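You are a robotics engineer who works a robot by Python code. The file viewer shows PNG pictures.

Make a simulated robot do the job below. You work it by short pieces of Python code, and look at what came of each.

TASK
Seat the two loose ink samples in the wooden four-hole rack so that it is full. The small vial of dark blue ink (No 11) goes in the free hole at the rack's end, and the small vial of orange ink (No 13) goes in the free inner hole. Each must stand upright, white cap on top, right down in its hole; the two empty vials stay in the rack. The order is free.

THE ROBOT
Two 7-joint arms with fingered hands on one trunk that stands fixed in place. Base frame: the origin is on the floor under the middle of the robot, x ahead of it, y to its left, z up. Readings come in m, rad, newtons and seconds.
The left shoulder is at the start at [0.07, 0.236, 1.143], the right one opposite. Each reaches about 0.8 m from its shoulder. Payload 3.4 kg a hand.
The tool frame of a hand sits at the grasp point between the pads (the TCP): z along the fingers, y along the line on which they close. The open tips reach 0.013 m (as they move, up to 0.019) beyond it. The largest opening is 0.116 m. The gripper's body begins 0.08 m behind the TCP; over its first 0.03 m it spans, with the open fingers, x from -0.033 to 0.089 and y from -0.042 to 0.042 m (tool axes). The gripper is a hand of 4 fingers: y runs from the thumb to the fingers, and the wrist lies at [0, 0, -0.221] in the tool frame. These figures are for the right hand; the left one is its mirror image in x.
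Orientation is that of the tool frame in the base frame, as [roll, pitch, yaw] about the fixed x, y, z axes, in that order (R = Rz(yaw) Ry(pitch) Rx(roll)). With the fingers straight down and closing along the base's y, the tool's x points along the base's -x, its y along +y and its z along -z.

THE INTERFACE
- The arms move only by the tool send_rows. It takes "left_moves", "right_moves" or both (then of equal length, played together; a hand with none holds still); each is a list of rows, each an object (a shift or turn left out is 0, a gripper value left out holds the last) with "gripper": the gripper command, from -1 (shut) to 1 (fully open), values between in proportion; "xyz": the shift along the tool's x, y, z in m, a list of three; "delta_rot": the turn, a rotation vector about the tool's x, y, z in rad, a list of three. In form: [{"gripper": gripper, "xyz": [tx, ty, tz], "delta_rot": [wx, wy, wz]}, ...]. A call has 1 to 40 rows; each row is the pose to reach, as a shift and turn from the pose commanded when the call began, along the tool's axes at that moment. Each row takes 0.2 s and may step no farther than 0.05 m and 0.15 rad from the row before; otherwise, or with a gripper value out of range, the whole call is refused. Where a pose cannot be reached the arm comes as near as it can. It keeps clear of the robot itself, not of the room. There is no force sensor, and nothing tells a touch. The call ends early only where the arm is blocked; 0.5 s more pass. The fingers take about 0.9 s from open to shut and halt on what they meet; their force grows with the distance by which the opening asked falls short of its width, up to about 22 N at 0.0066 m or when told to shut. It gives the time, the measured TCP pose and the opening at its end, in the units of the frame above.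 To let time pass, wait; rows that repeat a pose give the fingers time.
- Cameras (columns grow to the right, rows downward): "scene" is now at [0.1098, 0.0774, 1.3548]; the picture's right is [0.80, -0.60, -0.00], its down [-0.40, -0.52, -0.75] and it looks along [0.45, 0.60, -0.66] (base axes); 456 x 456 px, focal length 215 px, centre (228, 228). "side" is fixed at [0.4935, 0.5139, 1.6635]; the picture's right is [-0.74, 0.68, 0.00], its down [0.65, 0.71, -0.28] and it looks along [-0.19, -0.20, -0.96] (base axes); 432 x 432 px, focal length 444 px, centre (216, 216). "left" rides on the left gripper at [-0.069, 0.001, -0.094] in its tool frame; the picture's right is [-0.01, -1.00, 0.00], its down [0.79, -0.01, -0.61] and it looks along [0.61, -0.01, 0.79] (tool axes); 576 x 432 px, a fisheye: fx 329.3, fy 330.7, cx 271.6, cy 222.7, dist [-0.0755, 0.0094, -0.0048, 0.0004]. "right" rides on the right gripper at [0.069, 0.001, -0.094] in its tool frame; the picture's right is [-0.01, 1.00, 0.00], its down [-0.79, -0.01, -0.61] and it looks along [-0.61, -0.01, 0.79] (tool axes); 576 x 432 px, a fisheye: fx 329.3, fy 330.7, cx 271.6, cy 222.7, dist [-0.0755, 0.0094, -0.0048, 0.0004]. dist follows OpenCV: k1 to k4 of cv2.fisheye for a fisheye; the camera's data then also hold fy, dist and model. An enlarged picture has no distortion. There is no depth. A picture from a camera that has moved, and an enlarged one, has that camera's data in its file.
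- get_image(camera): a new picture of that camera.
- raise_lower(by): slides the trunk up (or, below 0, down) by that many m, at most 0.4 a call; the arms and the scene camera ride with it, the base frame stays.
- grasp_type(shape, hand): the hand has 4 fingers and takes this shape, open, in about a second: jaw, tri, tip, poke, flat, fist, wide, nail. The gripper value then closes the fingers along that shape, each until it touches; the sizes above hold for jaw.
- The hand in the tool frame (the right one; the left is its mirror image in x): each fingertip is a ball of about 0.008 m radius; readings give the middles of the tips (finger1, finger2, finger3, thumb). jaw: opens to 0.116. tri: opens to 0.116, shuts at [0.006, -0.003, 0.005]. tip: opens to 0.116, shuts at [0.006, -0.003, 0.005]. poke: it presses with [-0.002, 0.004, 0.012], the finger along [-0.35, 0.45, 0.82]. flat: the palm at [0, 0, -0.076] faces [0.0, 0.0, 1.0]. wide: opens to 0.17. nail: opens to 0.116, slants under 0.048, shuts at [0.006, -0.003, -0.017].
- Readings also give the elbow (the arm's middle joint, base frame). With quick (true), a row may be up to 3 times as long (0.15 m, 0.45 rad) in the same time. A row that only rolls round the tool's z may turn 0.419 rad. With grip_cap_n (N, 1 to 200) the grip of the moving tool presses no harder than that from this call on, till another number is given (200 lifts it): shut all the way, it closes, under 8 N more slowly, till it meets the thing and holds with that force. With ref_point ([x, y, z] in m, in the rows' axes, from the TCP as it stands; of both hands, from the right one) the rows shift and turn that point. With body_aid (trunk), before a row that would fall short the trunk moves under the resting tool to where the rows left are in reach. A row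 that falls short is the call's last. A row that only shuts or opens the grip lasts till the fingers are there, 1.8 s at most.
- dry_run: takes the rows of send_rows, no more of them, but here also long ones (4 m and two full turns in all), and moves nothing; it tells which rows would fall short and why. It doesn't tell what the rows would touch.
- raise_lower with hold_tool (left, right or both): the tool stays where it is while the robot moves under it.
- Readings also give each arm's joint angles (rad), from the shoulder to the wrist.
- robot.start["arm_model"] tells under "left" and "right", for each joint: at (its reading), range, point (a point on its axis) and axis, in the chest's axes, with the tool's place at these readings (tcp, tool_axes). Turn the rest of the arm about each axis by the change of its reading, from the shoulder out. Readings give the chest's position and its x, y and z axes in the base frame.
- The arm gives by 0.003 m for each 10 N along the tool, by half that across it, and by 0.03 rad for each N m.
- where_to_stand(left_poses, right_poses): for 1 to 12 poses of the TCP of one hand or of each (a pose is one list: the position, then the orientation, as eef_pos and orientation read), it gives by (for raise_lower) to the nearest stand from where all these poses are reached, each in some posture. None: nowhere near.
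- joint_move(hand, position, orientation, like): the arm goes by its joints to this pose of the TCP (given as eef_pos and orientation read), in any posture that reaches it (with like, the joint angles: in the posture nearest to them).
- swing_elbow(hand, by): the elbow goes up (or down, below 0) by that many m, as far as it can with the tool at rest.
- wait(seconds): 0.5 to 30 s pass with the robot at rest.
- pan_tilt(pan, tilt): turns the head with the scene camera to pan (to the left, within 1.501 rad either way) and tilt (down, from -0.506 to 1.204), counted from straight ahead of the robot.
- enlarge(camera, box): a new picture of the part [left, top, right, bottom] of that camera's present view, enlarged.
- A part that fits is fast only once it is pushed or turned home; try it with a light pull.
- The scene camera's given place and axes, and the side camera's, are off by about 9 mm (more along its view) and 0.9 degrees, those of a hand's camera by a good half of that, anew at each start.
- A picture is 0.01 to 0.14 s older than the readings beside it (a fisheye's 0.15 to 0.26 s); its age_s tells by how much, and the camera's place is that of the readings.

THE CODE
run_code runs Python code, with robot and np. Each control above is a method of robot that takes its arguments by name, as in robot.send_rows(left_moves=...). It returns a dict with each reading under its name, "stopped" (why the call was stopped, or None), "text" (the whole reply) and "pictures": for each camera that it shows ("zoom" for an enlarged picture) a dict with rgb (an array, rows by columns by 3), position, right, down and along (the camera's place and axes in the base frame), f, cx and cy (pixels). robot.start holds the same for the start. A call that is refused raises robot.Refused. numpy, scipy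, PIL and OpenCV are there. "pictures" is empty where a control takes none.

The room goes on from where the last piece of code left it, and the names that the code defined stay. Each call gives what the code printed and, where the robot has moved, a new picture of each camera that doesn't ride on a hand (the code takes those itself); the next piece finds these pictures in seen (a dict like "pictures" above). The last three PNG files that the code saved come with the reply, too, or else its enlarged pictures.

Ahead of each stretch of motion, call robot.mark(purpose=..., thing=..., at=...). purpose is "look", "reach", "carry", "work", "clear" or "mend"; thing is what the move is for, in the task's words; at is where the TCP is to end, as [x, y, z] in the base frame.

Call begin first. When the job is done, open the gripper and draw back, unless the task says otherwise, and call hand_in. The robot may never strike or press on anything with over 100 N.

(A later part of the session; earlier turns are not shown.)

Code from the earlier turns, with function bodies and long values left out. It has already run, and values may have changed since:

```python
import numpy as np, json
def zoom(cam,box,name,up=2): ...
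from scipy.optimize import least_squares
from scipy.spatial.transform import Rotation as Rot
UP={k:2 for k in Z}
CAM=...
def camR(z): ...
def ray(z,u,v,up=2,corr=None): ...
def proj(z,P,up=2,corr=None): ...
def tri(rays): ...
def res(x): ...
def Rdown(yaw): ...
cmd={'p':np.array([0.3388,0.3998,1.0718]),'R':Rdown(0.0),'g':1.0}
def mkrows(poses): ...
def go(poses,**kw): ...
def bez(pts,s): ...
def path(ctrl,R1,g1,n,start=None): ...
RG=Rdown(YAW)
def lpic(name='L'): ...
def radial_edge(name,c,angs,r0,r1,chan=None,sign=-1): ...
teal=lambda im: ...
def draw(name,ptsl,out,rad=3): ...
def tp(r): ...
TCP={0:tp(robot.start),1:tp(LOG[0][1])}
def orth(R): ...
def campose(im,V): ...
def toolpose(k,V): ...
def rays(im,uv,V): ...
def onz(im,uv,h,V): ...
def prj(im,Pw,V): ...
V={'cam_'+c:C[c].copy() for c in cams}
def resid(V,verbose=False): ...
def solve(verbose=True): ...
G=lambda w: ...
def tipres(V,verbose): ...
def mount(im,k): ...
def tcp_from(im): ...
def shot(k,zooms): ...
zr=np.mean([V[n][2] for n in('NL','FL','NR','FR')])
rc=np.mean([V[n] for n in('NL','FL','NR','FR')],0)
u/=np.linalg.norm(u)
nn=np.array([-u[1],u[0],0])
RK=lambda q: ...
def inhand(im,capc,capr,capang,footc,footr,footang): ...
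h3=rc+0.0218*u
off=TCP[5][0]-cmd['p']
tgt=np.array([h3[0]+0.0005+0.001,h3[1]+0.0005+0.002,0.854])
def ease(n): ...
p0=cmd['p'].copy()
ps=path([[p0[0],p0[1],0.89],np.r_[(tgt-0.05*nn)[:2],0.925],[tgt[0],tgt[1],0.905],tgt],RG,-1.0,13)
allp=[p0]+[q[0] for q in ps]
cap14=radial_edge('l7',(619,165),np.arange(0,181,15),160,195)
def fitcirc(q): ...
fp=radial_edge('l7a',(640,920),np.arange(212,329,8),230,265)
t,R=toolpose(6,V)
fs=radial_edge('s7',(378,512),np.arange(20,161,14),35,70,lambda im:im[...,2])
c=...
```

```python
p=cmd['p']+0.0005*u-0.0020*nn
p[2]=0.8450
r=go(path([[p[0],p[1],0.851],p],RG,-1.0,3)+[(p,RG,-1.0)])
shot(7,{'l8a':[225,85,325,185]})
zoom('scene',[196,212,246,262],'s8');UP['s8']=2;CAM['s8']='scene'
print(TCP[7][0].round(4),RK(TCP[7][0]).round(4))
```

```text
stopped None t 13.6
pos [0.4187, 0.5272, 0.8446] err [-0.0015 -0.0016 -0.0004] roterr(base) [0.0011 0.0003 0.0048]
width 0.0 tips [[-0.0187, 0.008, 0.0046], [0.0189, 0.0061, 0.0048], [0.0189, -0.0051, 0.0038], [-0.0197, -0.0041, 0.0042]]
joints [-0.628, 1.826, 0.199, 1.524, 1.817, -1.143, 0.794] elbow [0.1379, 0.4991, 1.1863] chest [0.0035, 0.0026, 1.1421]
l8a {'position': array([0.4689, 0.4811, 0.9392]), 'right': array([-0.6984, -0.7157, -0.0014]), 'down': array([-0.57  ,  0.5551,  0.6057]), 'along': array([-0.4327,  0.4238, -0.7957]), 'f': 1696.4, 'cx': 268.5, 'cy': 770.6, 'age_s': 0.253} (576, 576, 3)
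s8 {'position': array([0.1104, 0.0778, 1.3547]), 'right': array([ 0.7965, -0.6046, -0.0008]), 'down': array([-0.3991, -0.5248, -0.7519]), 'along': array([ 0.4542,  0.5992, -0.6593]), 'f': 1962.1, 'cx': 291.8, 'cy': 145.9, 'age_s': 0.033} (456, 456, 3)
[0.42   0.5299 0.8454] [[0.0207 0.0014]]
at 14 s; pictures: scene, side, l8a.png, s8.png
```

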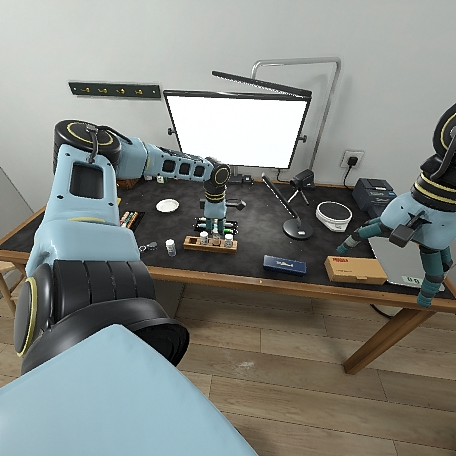

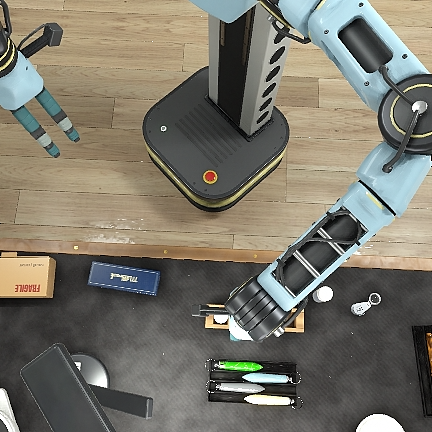

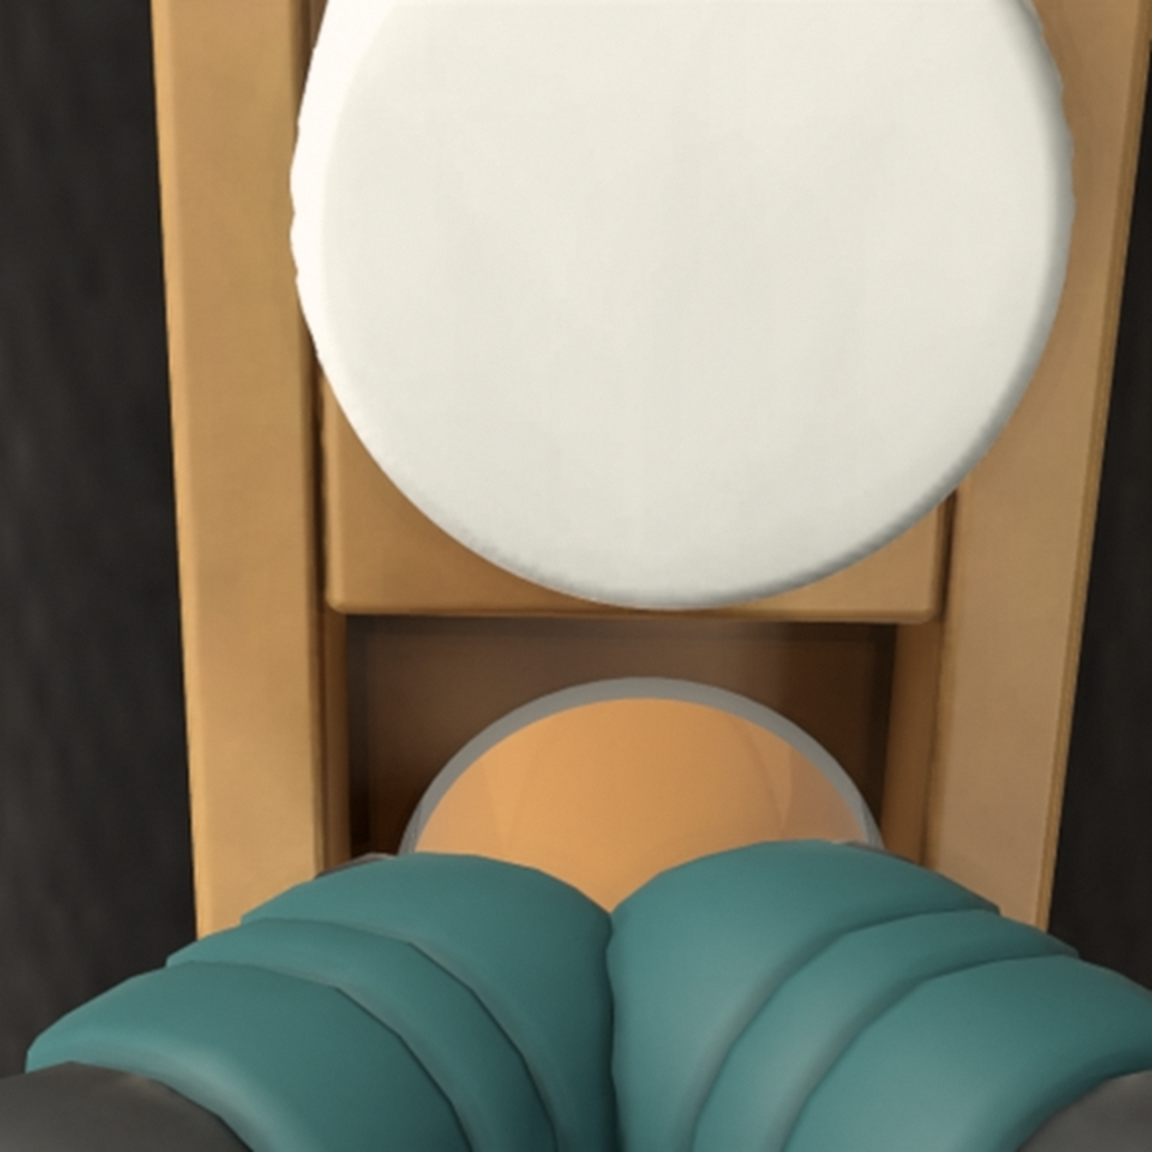

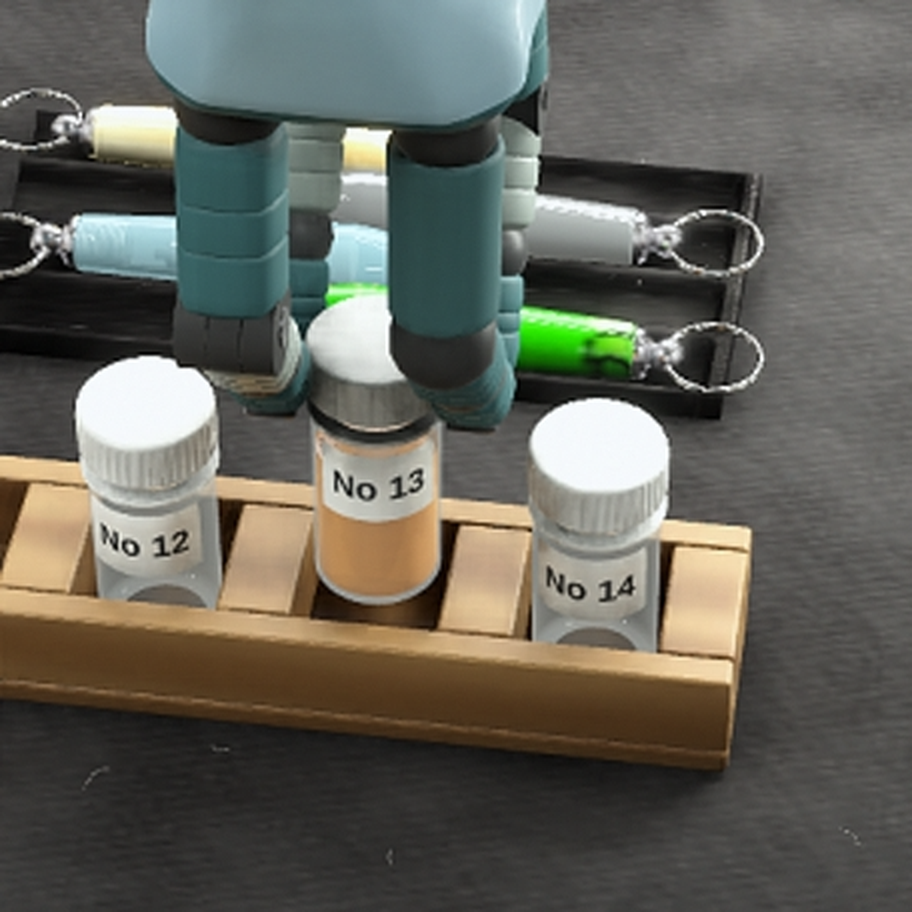

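```python
p=cmd['p']+0.0005*nn
p[2]=0.8242
r=go(path([[p[0],p[1],0.84],p],RG,-1.0,5)+[(p,RG,-1.0)])
shot(8,{'l9':[190,70,370,280]})
zoom('scene',[196,212,246,262],'s9');UP['s9']=2;CAM['s9']='scene'
print(TCP[8][0].round(4),RK(TCP[8][0]).round(4))
```

```text
stopped None t 14.9
pos [0.4211, 0.5278, 0.8248] err [ 0.0005 -0.0014  0.0006] roterr(base) [0.0011 0.0003 0.0048]
width 0.0 tips [[-0.0187, 0.008, 0.0046], [0.0189, 0.0061, 0.0048], [0.0189, -0.0051, 0.0038], [-0.0197, -0.0041, 0.0042]]
joints [-0.744, 1.859, 0.23, 1.496, 1.854, -1.068, 0.78] elbow [0.1466, 0.4951, 1.1867] chest [0.0036, 0.0026, 1.1421]
l9 {'position': array([0.4701, 0.4806, 0.9194]), 'right': array([-6.994e-01, -7.149e-01,  3.000e-04]), 'down': array([-0.5676,  0.5554,  0.6078]), 'along': array([-0.4346,  0.4249, -0.7941]), 'f': 808.8, 'cx': 262.7, 'cy': 428.4, 'age_s': 0.253} (576, 576, 3)
s9 {'position': array([0.1106, 0.0779, 1.3547]), 'right': array([ 0.7965, -0.6046, -0.0009]), 'down': array([-0.3992, -0.5248, -0.7518]), 'along': array([ 0.4541,  0.5992, -0.6594]), 'f': 1962.1, 'cx': 291.8, 'cy': 145.9, 'age_s': 0.033} (456, 456, 3)
[0.421  0.5295 0.8258] [[0.0217 0.0019]]
at 15 s; pictures: scene, side, l9.png, s9.png
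```

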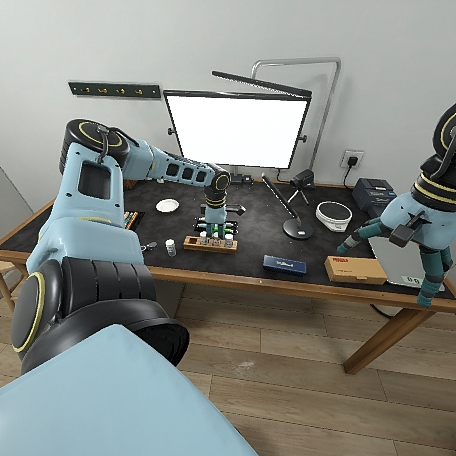

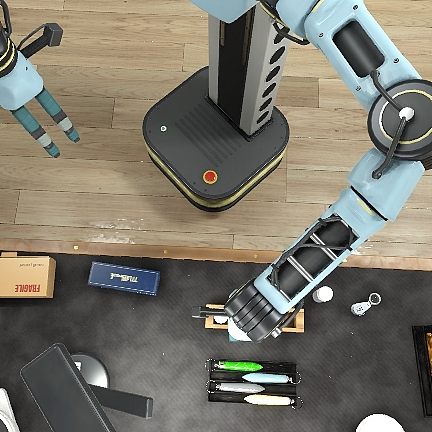

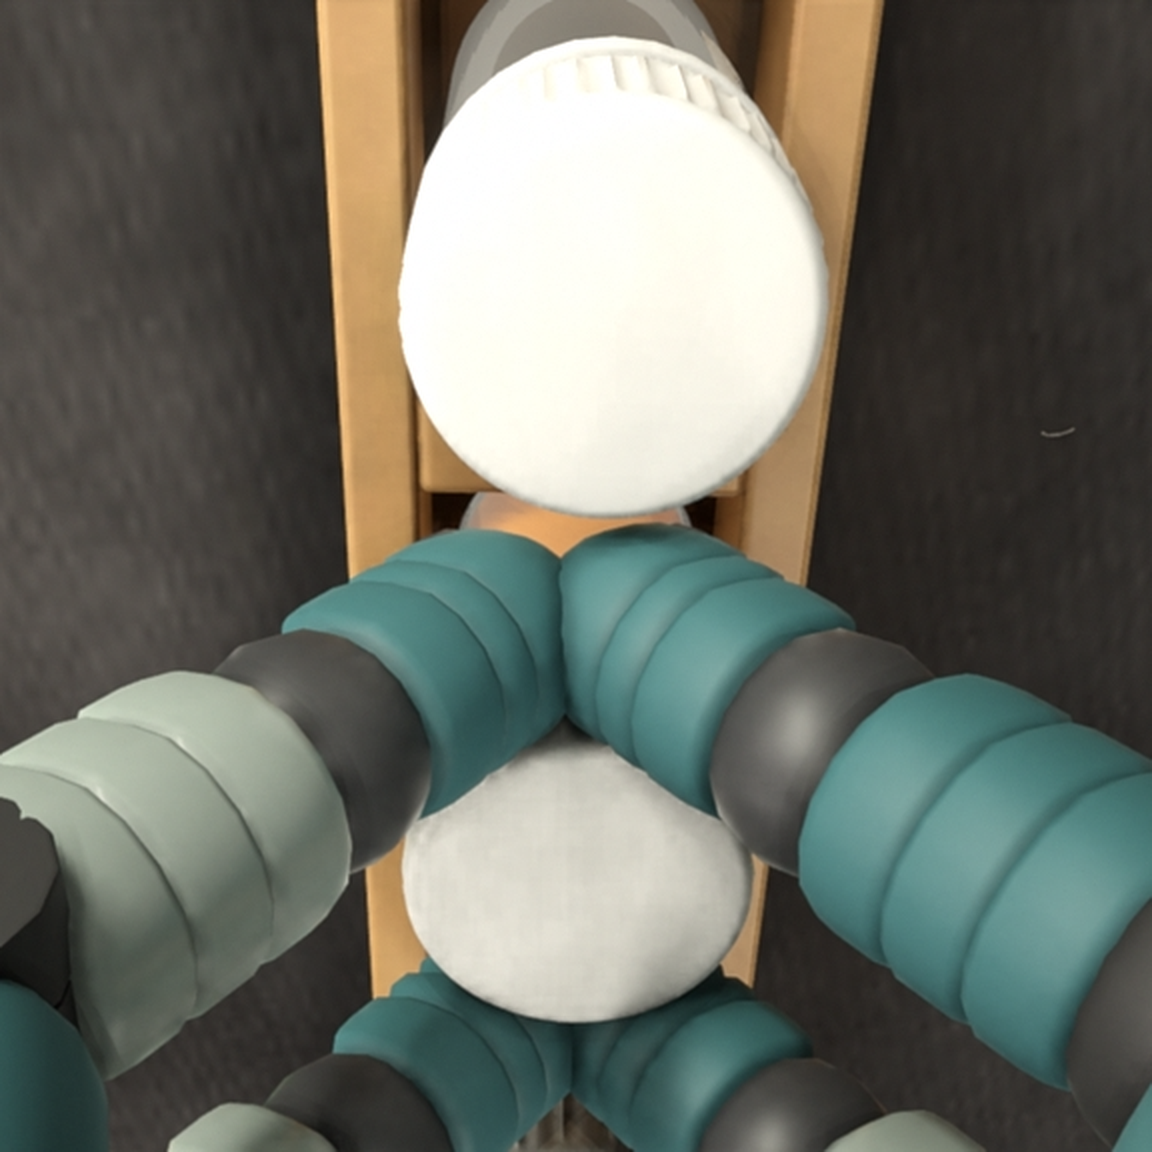

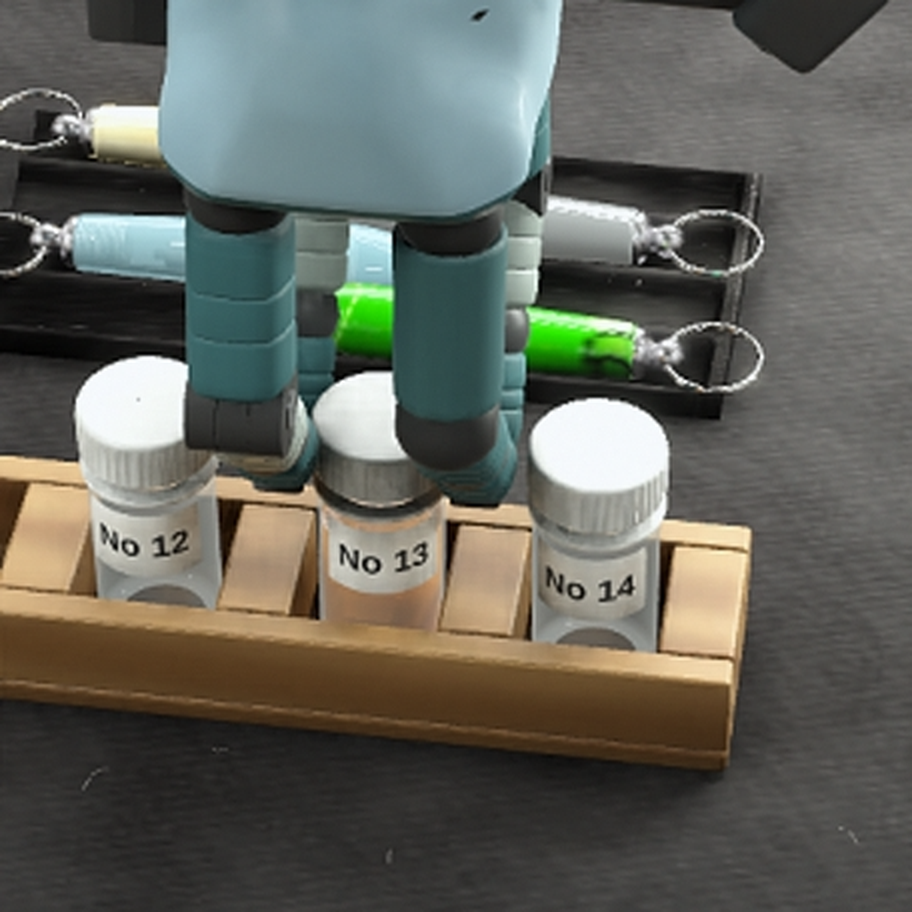

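```python
p=cmd['p']+[0,0,-0.001]
g0=G(0.030)
rel=[(p,RG,-1.0),(p,RG,G(0.012)),(p,RG,g0)]
up=p+[0,0,0.03]
rel+=[(p+[0,0,0.004],RG,g0),(p+[0,0,0.015],RG,g0),(up,RG,g0)]
robot.mark(purpose='clear',thing='small vial of orange ink (No 13)',at=[float(a) for a in up])
r=go(rel)
zoom('scene',[196,212,246,262],'s10');UP['s10']=2;CAM['s10']='scene'
gr11=np.array([V['c11'][0]+0.0007,V['c11'][1]+0.0012,0.8185])
p0=cmd['p'].copy()
ps=path([[p0[0],p0[1],0.905],[gr11[0],gr11[1],0.905],[gr11[0],gr11[1],0.88],gr11],RG,g0,13)
for q in ps: print(q[0].round(3),RK(q[0]).round(3))
print(robot.dry_run(left_moves=mkrows(ps))['text'])
```

```text
stopped None t 17.4
pos [0.4224, 0.5278, 0.8529] err [ 0.0018 -0.0014 -0.0003] roterr(base) [-0.0003 -0.0011  0.0048]
width 0.0273 tips [[-0.0188, 0.021, 0.0034], [0.0192, 0.0207, 0.0041], [0.0186, -0.021, 0.0049], [-0.0174, -0.0223, 0.0048]]
joints [-0.602, 1.824, 0.199, 1.525, 1.813, -1.169, 0.796] elbow [0.1315, 0.4979, 1.189] chest [0.0034, 0.0026, 1.1421]
s10 {'position': array([0.1104, 0.0778, 1.3547]), 'right': array([ 0.7965, -0.6046, -0.0008]), 'down': array([-0.3991, -0.5247, -0.7519]), 'along': array([ 0.4542,  0.5993, -0.6593]), 'f': 1962.1, 'cx': 291.8, 'cy': 145.9, 'age_s': 0.029} (456, 456, 3)
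[0.42  0.529 0.857] [[0.021 0.001]]
[0.417 0.531 0.865] [[0.018 0.   ]]
[0.408 0.536 0.876] [[ 0.008 -0.003]]
[0.389 0.545 0.885] [[-0.012 -0.01 ]]
[0.364 0.558 0.891] [[-0.039 -0.018]]
[0.336 0.572 0.892] [[-0.068 -0.028]]
[0.312 0.584 0.887] [[-0.094 -0.036]]
[0.295 0.593 0.877] [[-0.113 -0.043]]
[0.285 0.598 0.863] [[-0.123 -0.046]]
[0.281 0.6   0.848] [[-0.128 -0.047]]
[0.279 0.601 0.833] [[-0.129 -0.048]]
[0.279 0.601 0.823] [[-0.129 -0.048]]
[0.279 0.601 0.818] [[-0.129 -0.048]]
every row is in reach
left fingertips at the last pose, as now bent (base frame): [[0.307, 0.602, 0.814], [0.28, 0.629, 0.814], [0.249, 0.597, 0.814], [0.275, 0.571, 0.814]]
at 17 s; pictures: scene, side, s10.png
```

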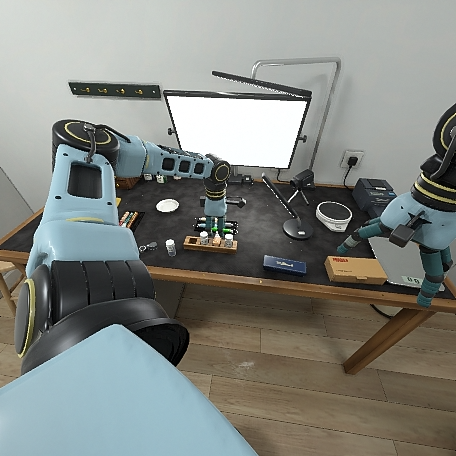

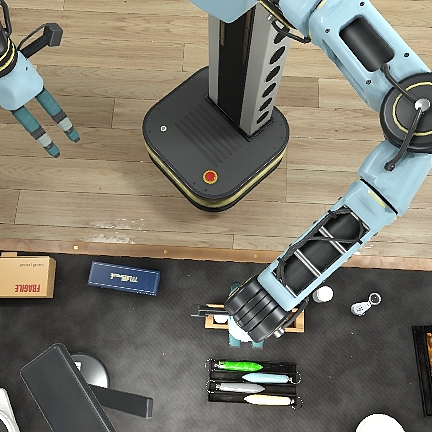

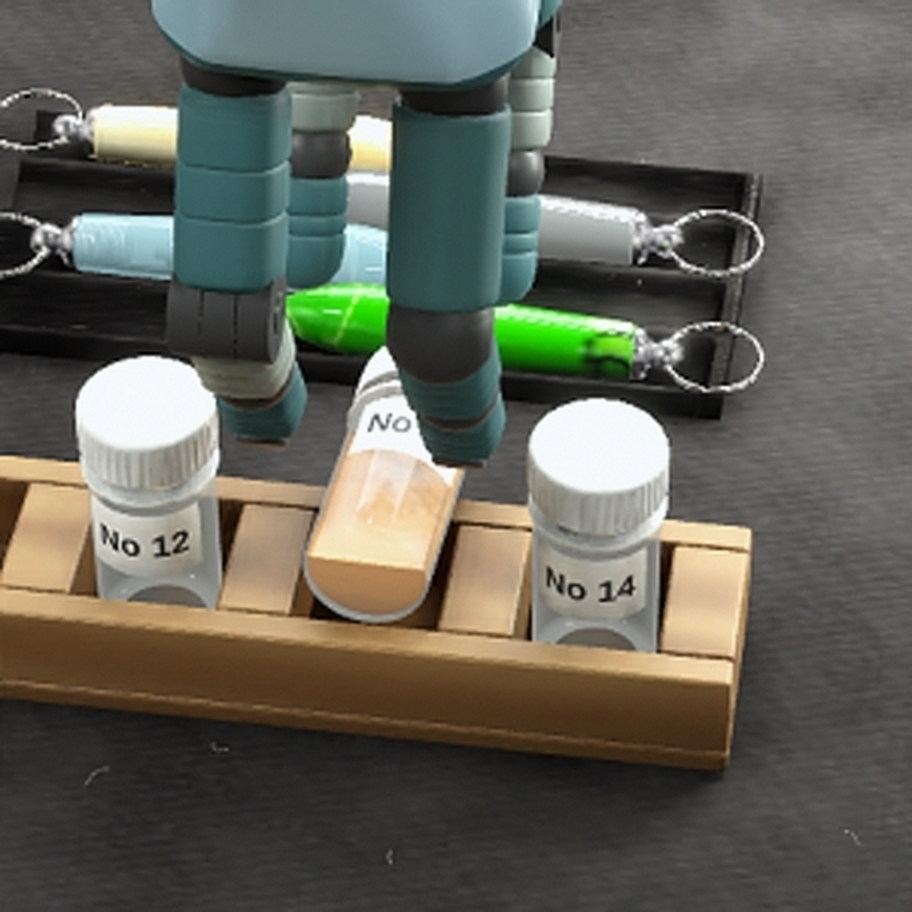

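```python
r=robot.wait(seconds=1.0);print(r['text'])
shot(9,{'l11':[150,40,390,280]})
zoom('scene',[190,206,252,268],'s11');UP['s11']=2;CAM['s11']='scene'
zoom('side',[195,290,305,400],'d11');UP['d11']=2;CAM['d11']='side'
```

```text
time_s: 18.5
left_eef_pos: [0.4223, 0.5281, 0.853]
left_orientation: [3.141, -0.001, 2.361]
left_gripper_width: 0.0289
left_shape: tri
left_fingertips: [[-0.0188, 0.0229, 0.0046], [0.0193, 0.0233, 0.0051], [0.0191, -0.0228, 0.0054], [-0.0182, -0.0231, 0.0048]]
left_joint angles: [-0.602, 1.824, 0.199, 1.525, 1.813, -1.169, 0.794]
left_elbow: [0.1315, 0.4979, 1.189]
right_eef_pos: [0.4653, 0.0918, 1.0543]
right_orientation: [-3.14, -0.004, -3.139]
right_gripper_width: 0.1158
right_shape: jaw
right_fingertips: [[0.0194, 0.0658, 0.0044], [-0.0182, 0.0663, 0.0049], [-0.0186, -0.0663, 0.0054], [0.0183, -0.0663, 0.0043]]
right_joint angles: [1.766, -0.122, -1.375, 1.056, -1.482, 1.813, 2.779]
right_elbow: [0.3319, -0.1735, 1.2015]
trunk travel left (down, up): [-0.65, 0.29]
chest position: [0.0034, 0.0026, 1.1421]
chest axes: [[1.0, 0.0, -0.0026], [0.0, 1.0, -0.0022], [0.0026, 0.0022, 1.0]]
head pan, tilt: [0.922, 0.717]
l11 {'position': array([0.4702, 0.4803, 0.9474]), 'right': array([-6.992e-01, -7.150e-01,  5.000e-04]), 'down': array([-0.5677,  0.5557,  0.6074]), 'along': array([-0.4346,  0.4244, -0.7944]), 'f': 640.4, 'cx': 292.2, 'cy': 446.9, 'age_s': 0.25} (576, 576, 3)
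s11 {'position': array([0.1103, 0.0778, 1.3547]), 'right': array([ 0.7965, -0.6046, -0.0008]), 'down': array([-0.399 , -0.5248, -0.7519]), 'along': array([ 0.4542,  0.5992, -0.6592]), 'f': 1582.4, 'cx': 279.5, 'cy': 161.8, 'age_s': 0.029} (456, 456, 3)
d11 {'position': array([0.4935, 0.5139, 1.6635]), 'right': array([-0.7351,  0.6779,  0.    ]), 'down': array([ 0.6511,  0.7061, -0.2783]), 'along': array([-0.1887, -0.2046, -0.9605]), 'f': 1743.0, 'cx': 82.5, 'cy': -290.6, 'age_s': 0.041} (432, 432, 3)
at 18 s; pictures: scene, side, l11.png, s11.png, d11.png
```

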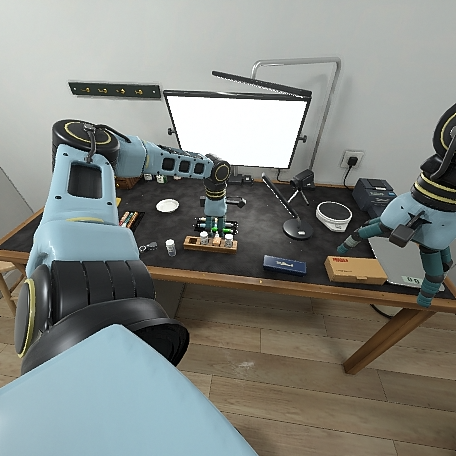

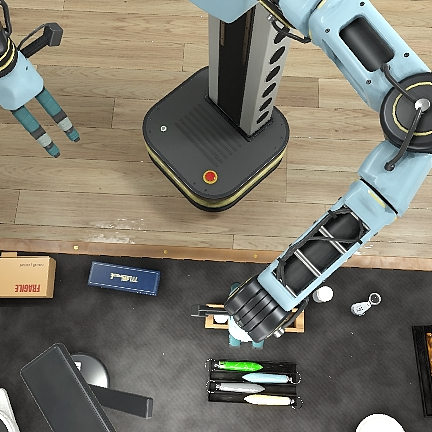

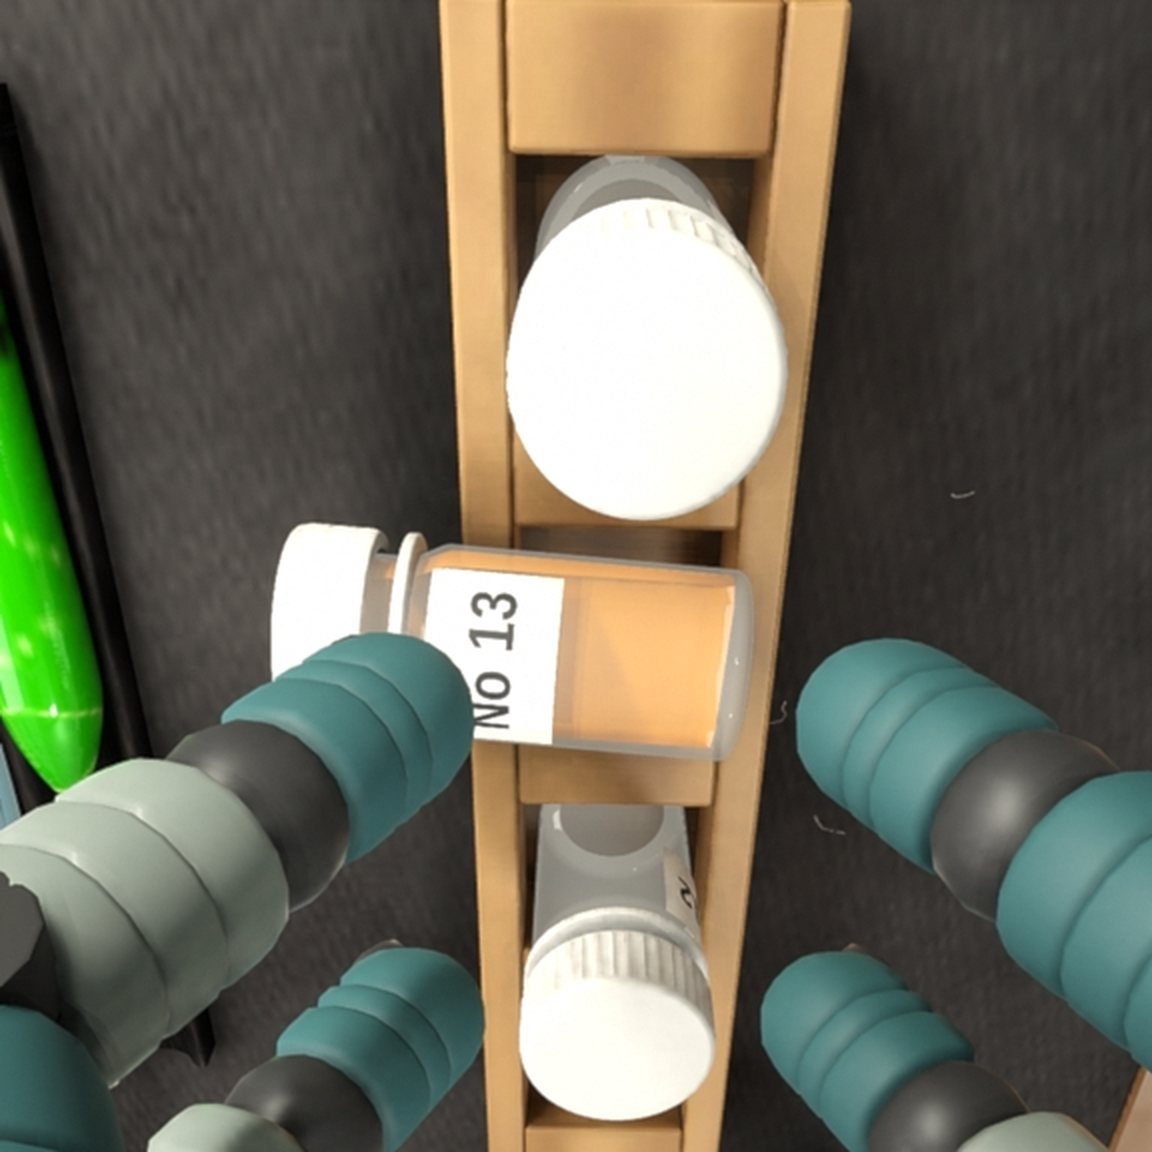

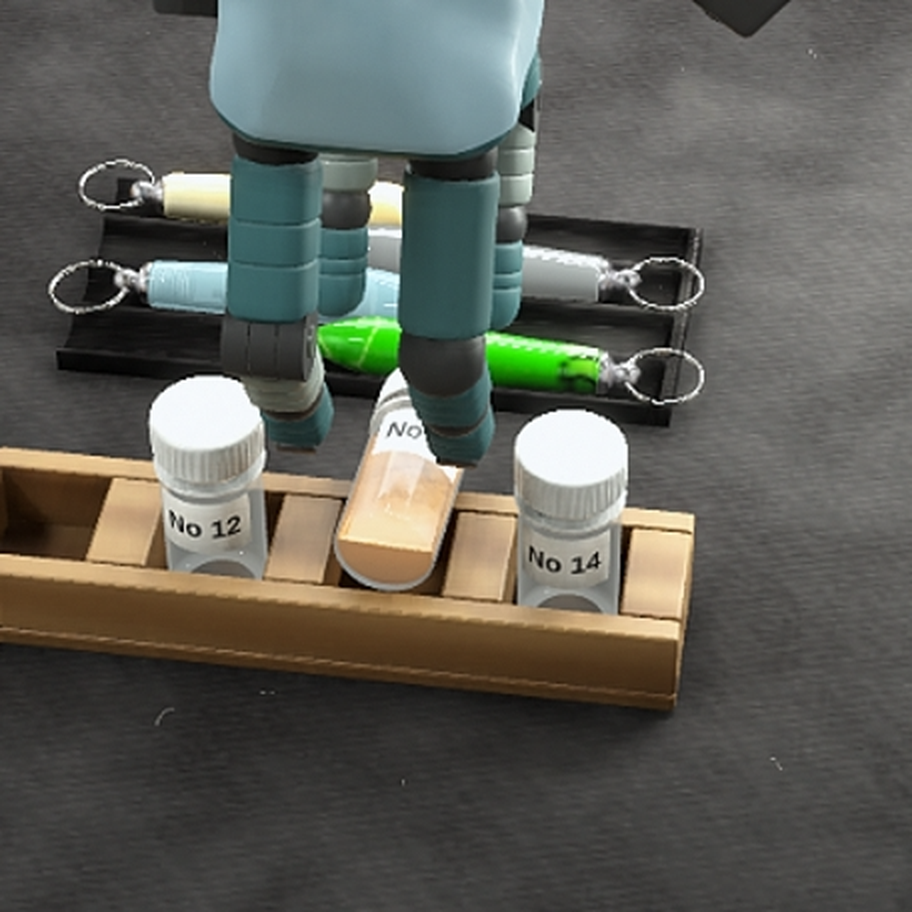

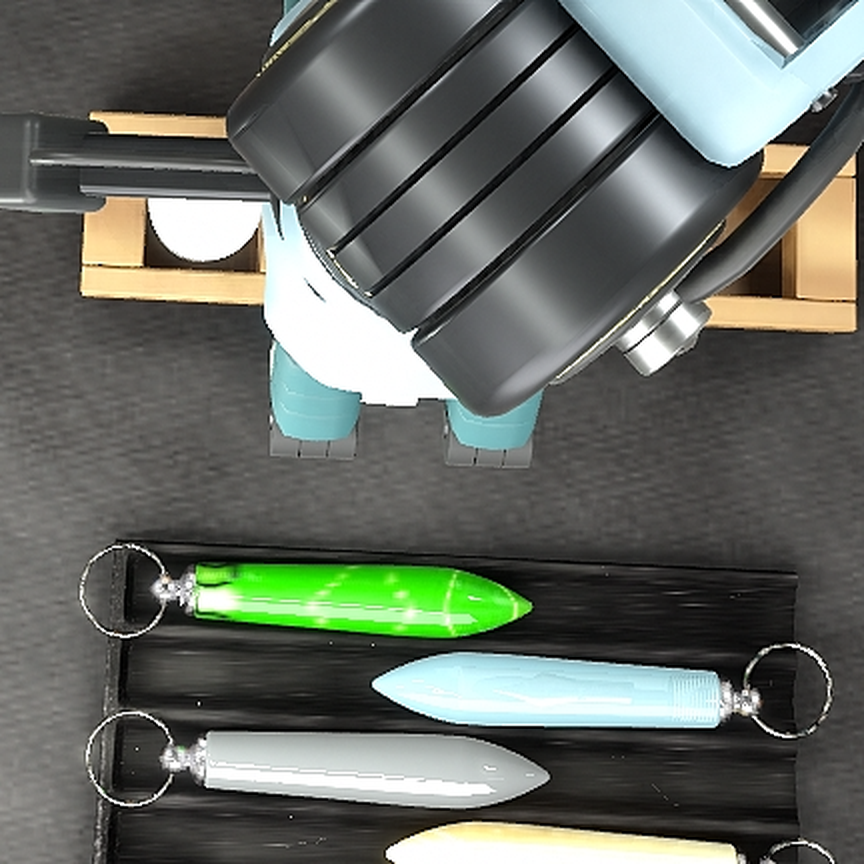

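```python
shot(9,{'l11a':[185,125,325,225]})
zoom('scene',[203,222,233,252],'s11a');UP['s11a']=2;CAM['s11a']='scene'
zoom('right',[500,75,576,151],'r11');UP['r11']=2;CAM['r11']='right'
```

```text
l11a {'position': array([0.4702, 0.4803, 0.9474]), 'right': array([-6.992e-01, -7.150e-01,  5.000e-04]), 'down': array([-0.5677,  0.5557,  0.6074]), 'along': array([-0.4346,  0.4244, -0.7944]), 'f': 1275.2, 'cx': 358.7, 'cy': 484.7, 'age_s': 0.25} (576, 576, 3)
s11a {'position': array([0.1103, 0.0778, 1.3547]), 'right': array([ 0.7965, -0.6046, -0.0008]), 'down': array([-0.399 , -0.5248, -0.7519]), 'along': array([ 0.4542,  0.5992, -0.6592]), 'f': 3270.2, 'cx': 380.0, 'cy': 91.2, 'age_s': 0.029} (456, 456, 3)
r11 {'position': array([0.3962, 0.0924, 1.1484]), 'right': array([ 0.0087,  1.    , -0.0027]), 'down': array([ 0.7957, -0.0053,  0.6058]), 'along': array([ 0.6056, -0.0075, -0.7957]), 'f': 309.3, 'cx': -87.6, 'cy': 663.2, 'age_s': 0.174} (576, 576, 3)
at 18 s; pictures: l11a.png, s11a.png, r11.png
```

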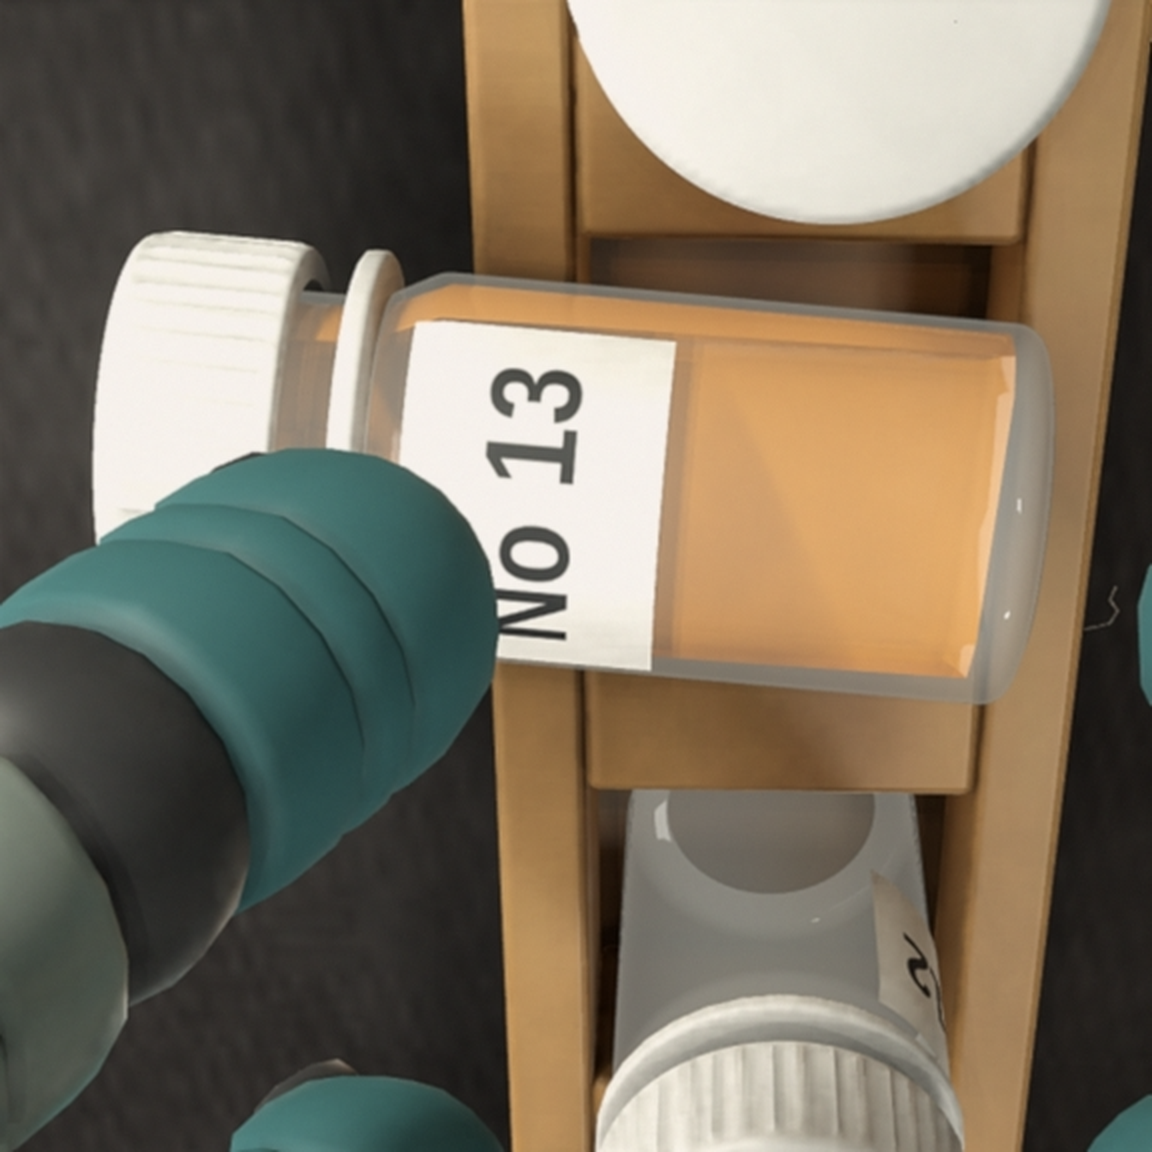

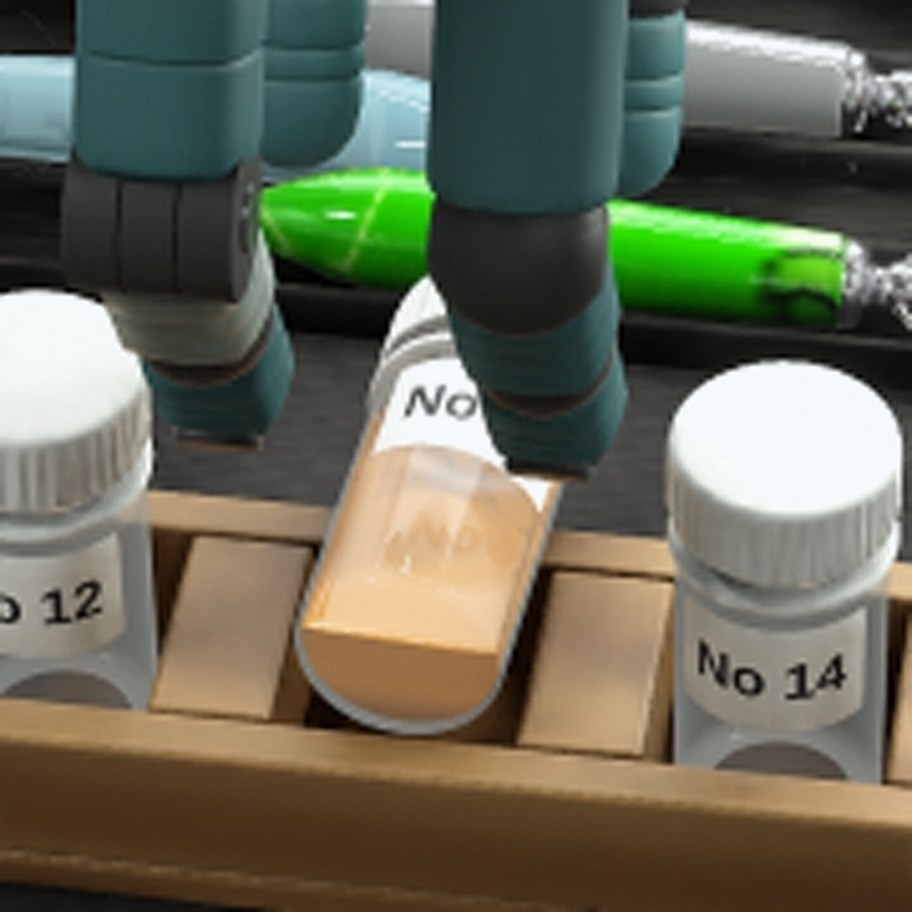

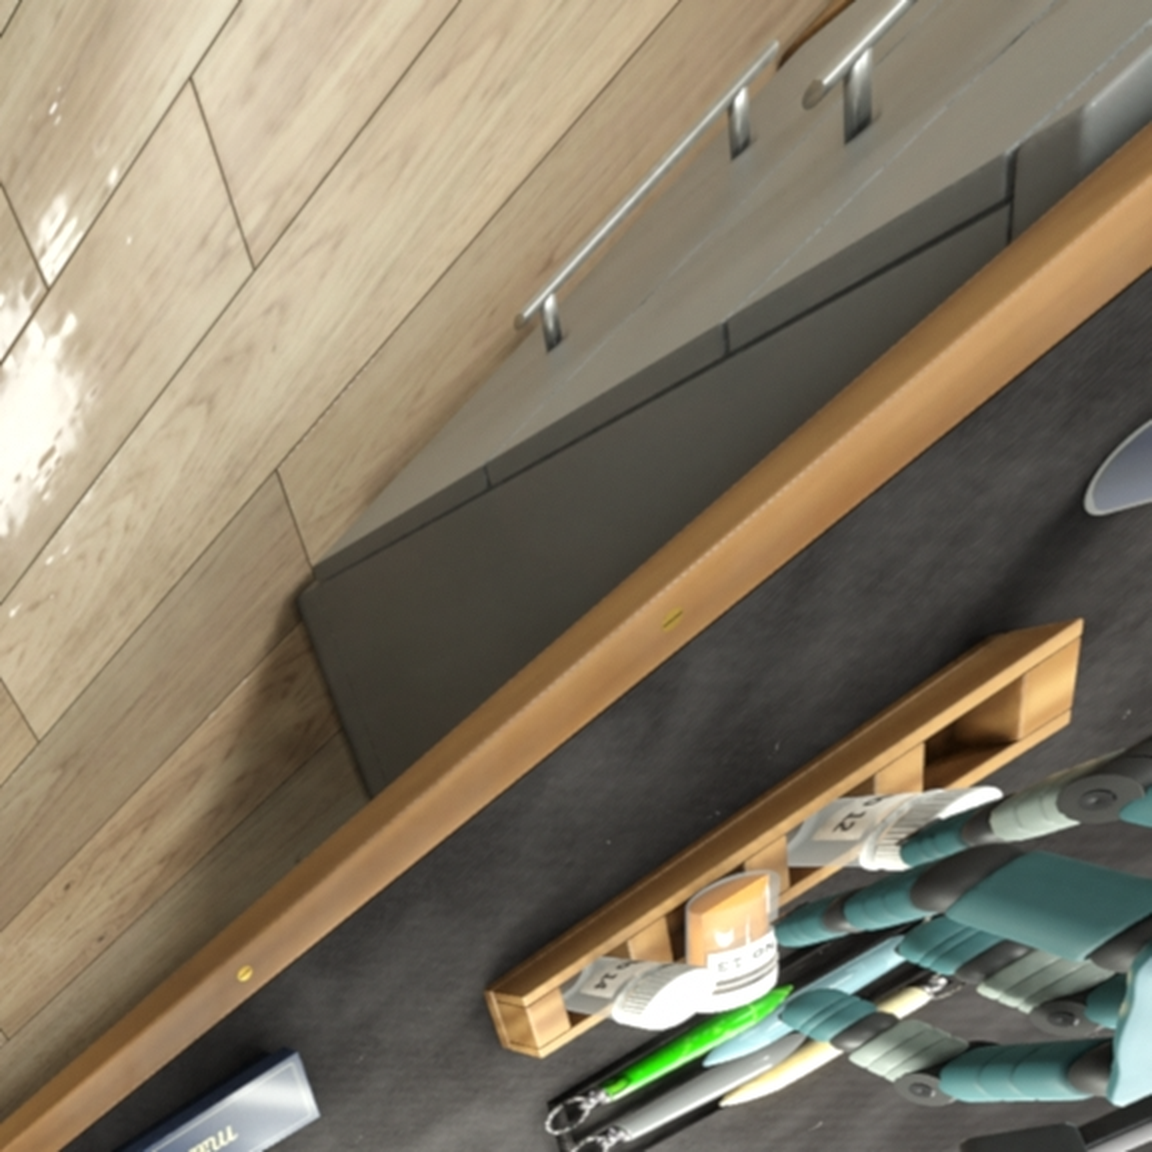

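```python
HV=0.058
def vial_sdf(Q,f,a):
    w=Q-f;s=w@a;rad=np.linalg.norm(w-s[...,None]*a,axis=-1)
    def cyl(s0,s1,R,e=0.001):
        dx=rad-(R-e);dy=np.abs(s-(s0+s1)/2)-((s1-s0)/2-e)
        return np.minimum(np.maximum(dx,dy),0)+np.hypot(np.maximum(dx,0),np.maximum(dy,0))-e
    return np.minimum(cyl(0,0.040,0.01235),cyl(0.0473,HV,0.0133))
def sil_res(im,pts,f,a):
    p,d=rays(im,pts,V);t0=((f+a*0.029-p)@d.T)
    ts=t0[:,None]+np.linspace(-0.04,0.04,641)[None]
    return vial_sdf(p+d[:,None,:]*ts[...,None],f,a).min(1)
def fitvial(sil,f0,a0,prior=None):
    e1=np.cross(a0,[0.3,0.5,0.81]);e1/=np.linalg.norm(e1);e2=np.cross(a0,e1)
    def un(x):
        a=a0+x[3]*e1+x[4]*e2;return f0+x[:3],a/np.linalg.norm(a)
    def rs(x):
        f,a=un(x);r=np.concatenate([sil_res(im,pts,f,a)/sg for im,pts,sg in sil])
        return r if prior is None else np.r_[r,prior(f,a)]
    s=least_squares(rs,np.zeros(5),x_scale=[1e-3]*3+[.02]*2,diff_step=None,loss='soft_l1')
    f,a=un(s.x)
    for im,pts,sg in sil: print(im,(sil_res(im,pts,f,a)*1e3).round(2))
    return f,a
V['shot9']=np.zeros(6)
print('rack check l11',RK(onz('l11',[(512,153),(770,158),(517,527),(738,530),(521,803),(711,806)],zr,V)).round(4))
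print('rack check s11',RK(onz('s11',[(678,638),(694,514)],zr,V)).round(4))
sil=[('l11a',np.array([(470,274),(700,294),(1000,321),(1045,350),(1054,430),(1045,560),(1020,660),(950,701),(750,682),(520,660),(170,231),(290,240),(120,272),(98,370),(93,480)],float),0.0003),
     ('s11a',np.array([(296,645),(320,700),(360,724),(410,734),(460,722),(497,688),(530,580),(560,490),(330,535),(365,430),(415,288)],float),0.0005)]
f13,a13=fitvial(sil,np.r_[(h3-0.015*nn)[:2],0.800],nn)
print('foot',f13.round(4),RK(f13).round(4),'axis',a13.round(3),'in rack',round(a13@u,3),round(a13@nn,3))
cap=f13+0.0527*a13;print('cap mid',cap.round(4),RK(cap).round(4))
print('tray corners',RK(onz('dC',[(76,722),(745,755)],0.770,V)).round(4))
```

```text
rack check l11 [[ 0.0785  0.0151]
 [ 0.0784 -0.0138]
 [ 0.0352  0.0153]
 [ 0.0352 -0.014 ]
 [-0.0084  0.0155]
 [-0.0085 -0.0136]]
rack check s11 [[ 0.0943 -0.021 ]
 [ 0.0941  0.0212]]
l11a [-0.21 -0.17 -0.17 -0.15  0.06  0.19  0.03  0.36  0.17 -0.07 -0.18 -0.06
 -0.01  0.3   0.3 ]
s11a [-0.88  0.5   0.64  0.62  0.33  0.75  0.39  0.36 -1.12 -0.69 -1.23]
foot [0.4097 0.5188 0.799 ] [[ 0.0213 -0.0137]] axis [0.764 0.645 0.009] in rack 0.083 0.996
cap mid [0.45   0.5528 0.7995] [[0.0257 0.0388]]
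tray corners [[ 0.0829  0.0785]
 [-0.083   0.0788]]
at 18 s; pictures: none, as the robot has not moved
```

```python
zh=np.array([0,0,1.0])
def frame(x,z): 
    x=x/np.linalg.norm(x);z=z/np.linalg.norm(z);return Rot.from_matrix(np.array([x,np.cross(z,x),z]).T)
ah=a13.copy();ah[2]=0;ah/=np.linalg.norm(ah)
PIN=np.array([0.019,0,0.005])
def pickR(al): return frame(-ah*np.cos(al)+zh*np.sin(al),-ah*np.sin(al)-zh*np.cos(al))
def placeR(al,psi=0):
    d=Rot.from_euler('z',psi).apply(u);return frame(-zh*np.cos(al)-d*np.sin(al),d*np.cos(al)-zh*np.sin(al))
AM=robot.start['arm_model']['left']
def fk(q,chest):
    Rm=np.eye(3);t=np.zeros(3);pts=[]
    for i in range(7):
        pt=np.array(AM['point'][i]);ax=np.array(AM['axis'][i]);ax=ax/np.linalg.norm(ax)
        pts.append(Rm@pt+t+chest)
        Ri=Rot.from_rotvec(ax*(q[i]-AM['at'][i])).as_matrix()
        t=Rm@(pt-Ri@pt)+t;Rm=Rm@Ri
    return Rm@np.array(AM['tcp'])+t+chest,Rm@orth(np.array(AM['tool_axes']).T),pts
chest=np.array(r['chest position']);qnow=np.array(r['left_joint angles'])
print('fk',fk(qnow,chest)[0].round(4),r['left_eef_pos'])
lo,hi=np.array(AM['range']).T
def ik(p,R,q0,chest=chest):
    def rs(q):
        t,Rm,_=fk(q,chest);return np.r_[(t-p)*100,Rot.from_matrix(Rm@R.as_matrix().T).as_rotvec()*20,(q-q0)*0.02]
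    s=least_squares(rs,np.clip(q0,lo+.03,hi-.03),bounds=(lo+.02,hi-.02));return s.x,np.linalg.norm(rs(s.x)[:6])
for al in np.radians([0,5,10,15,20]):
    Rp=pickR(al);pp=cap-Rp.apply(PIN)
    q,e=ik(pp,Rp,qnow+[0,0,0,0,0,0,1.5]);print('alpha',round(np.degrees(al)),'pick',q.round(2),round(e,3))
    Rq=placeR(al);pq=np.r_[h3[:2],0.822]-Rq.apply(PIN)
    q2,e=ik(pq,Rq,q);print('     place',q2.round(2),round(e,3),'elbow',fk(q2,chest)[2][3].round(3),'wrist',fk(q2,chest)[2][5].round(3))
    ws=robot.where_to_stand(left_poses=[list(map(float,np.r_[pp,Rp.as_euler('xyz')])),list(map(float,np.r_[pq,Rq.as_euler('xyz')]))]);print('    ',ws['text'])
```

```text
fk [0.42   0.5274 0.8566] [0.4223, 0.5281, 0.853]
alpha 0 pick [-1.13  2.18  0.22  1.07  2.41 -0.94  1.91] 0.0
     place [ 0.17  0.9   0.15  0.45  2.45 -1.74 -0.44] 0.0 elbow [0.127 0.454 0.984] wrist [0.26  0.688 0.841]
     by: -0.2
alpha 5 pick [-1.13  2.32  0.    1.03  2.75 -0.95  1.75] 1.038
     place [-0.01  1.01  0.    0.66  2.68 -1.57 -0.44] 0.0 elbow [0.098 0.469 0.998] wrist [0.262 0.687 0.861]
     by: -0.2
alpha 10 pick [-1.13  2.32  0.    1.02  2.77 -1.    1.74] 2.319
     place [-0.14  1.07  0.04  0.81  2.69 -1.47 -0.4 ] 0.0 elbow [0.082 0.477 1.01 ] wrist [0.265 0.684 0.88 ]
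     by: None
alpha 15 pick [-1.13  2.31  0.    1.01  2.78 -1.05  1.73] 3.609
     place [-0.25  1.13  0.07  0.92  2.7  -1.37 -0.37] 0.0 elbow [0.07  0.485 1.025] wrist [0.269 0.679 0.899]
     by: None
alpha 20 pick [-1.13  2.31  0.    1.    2.79 -1.09  1.72] 4.903
     place [-0.36  1.19  0.11  1.01  2.7  -1.28 -0.33] 0.0 elbow [0.063 0.492 1.041] wrist [0.274 0.674 0.917]
     by: None
at 18 s; pictures: scene, side
```

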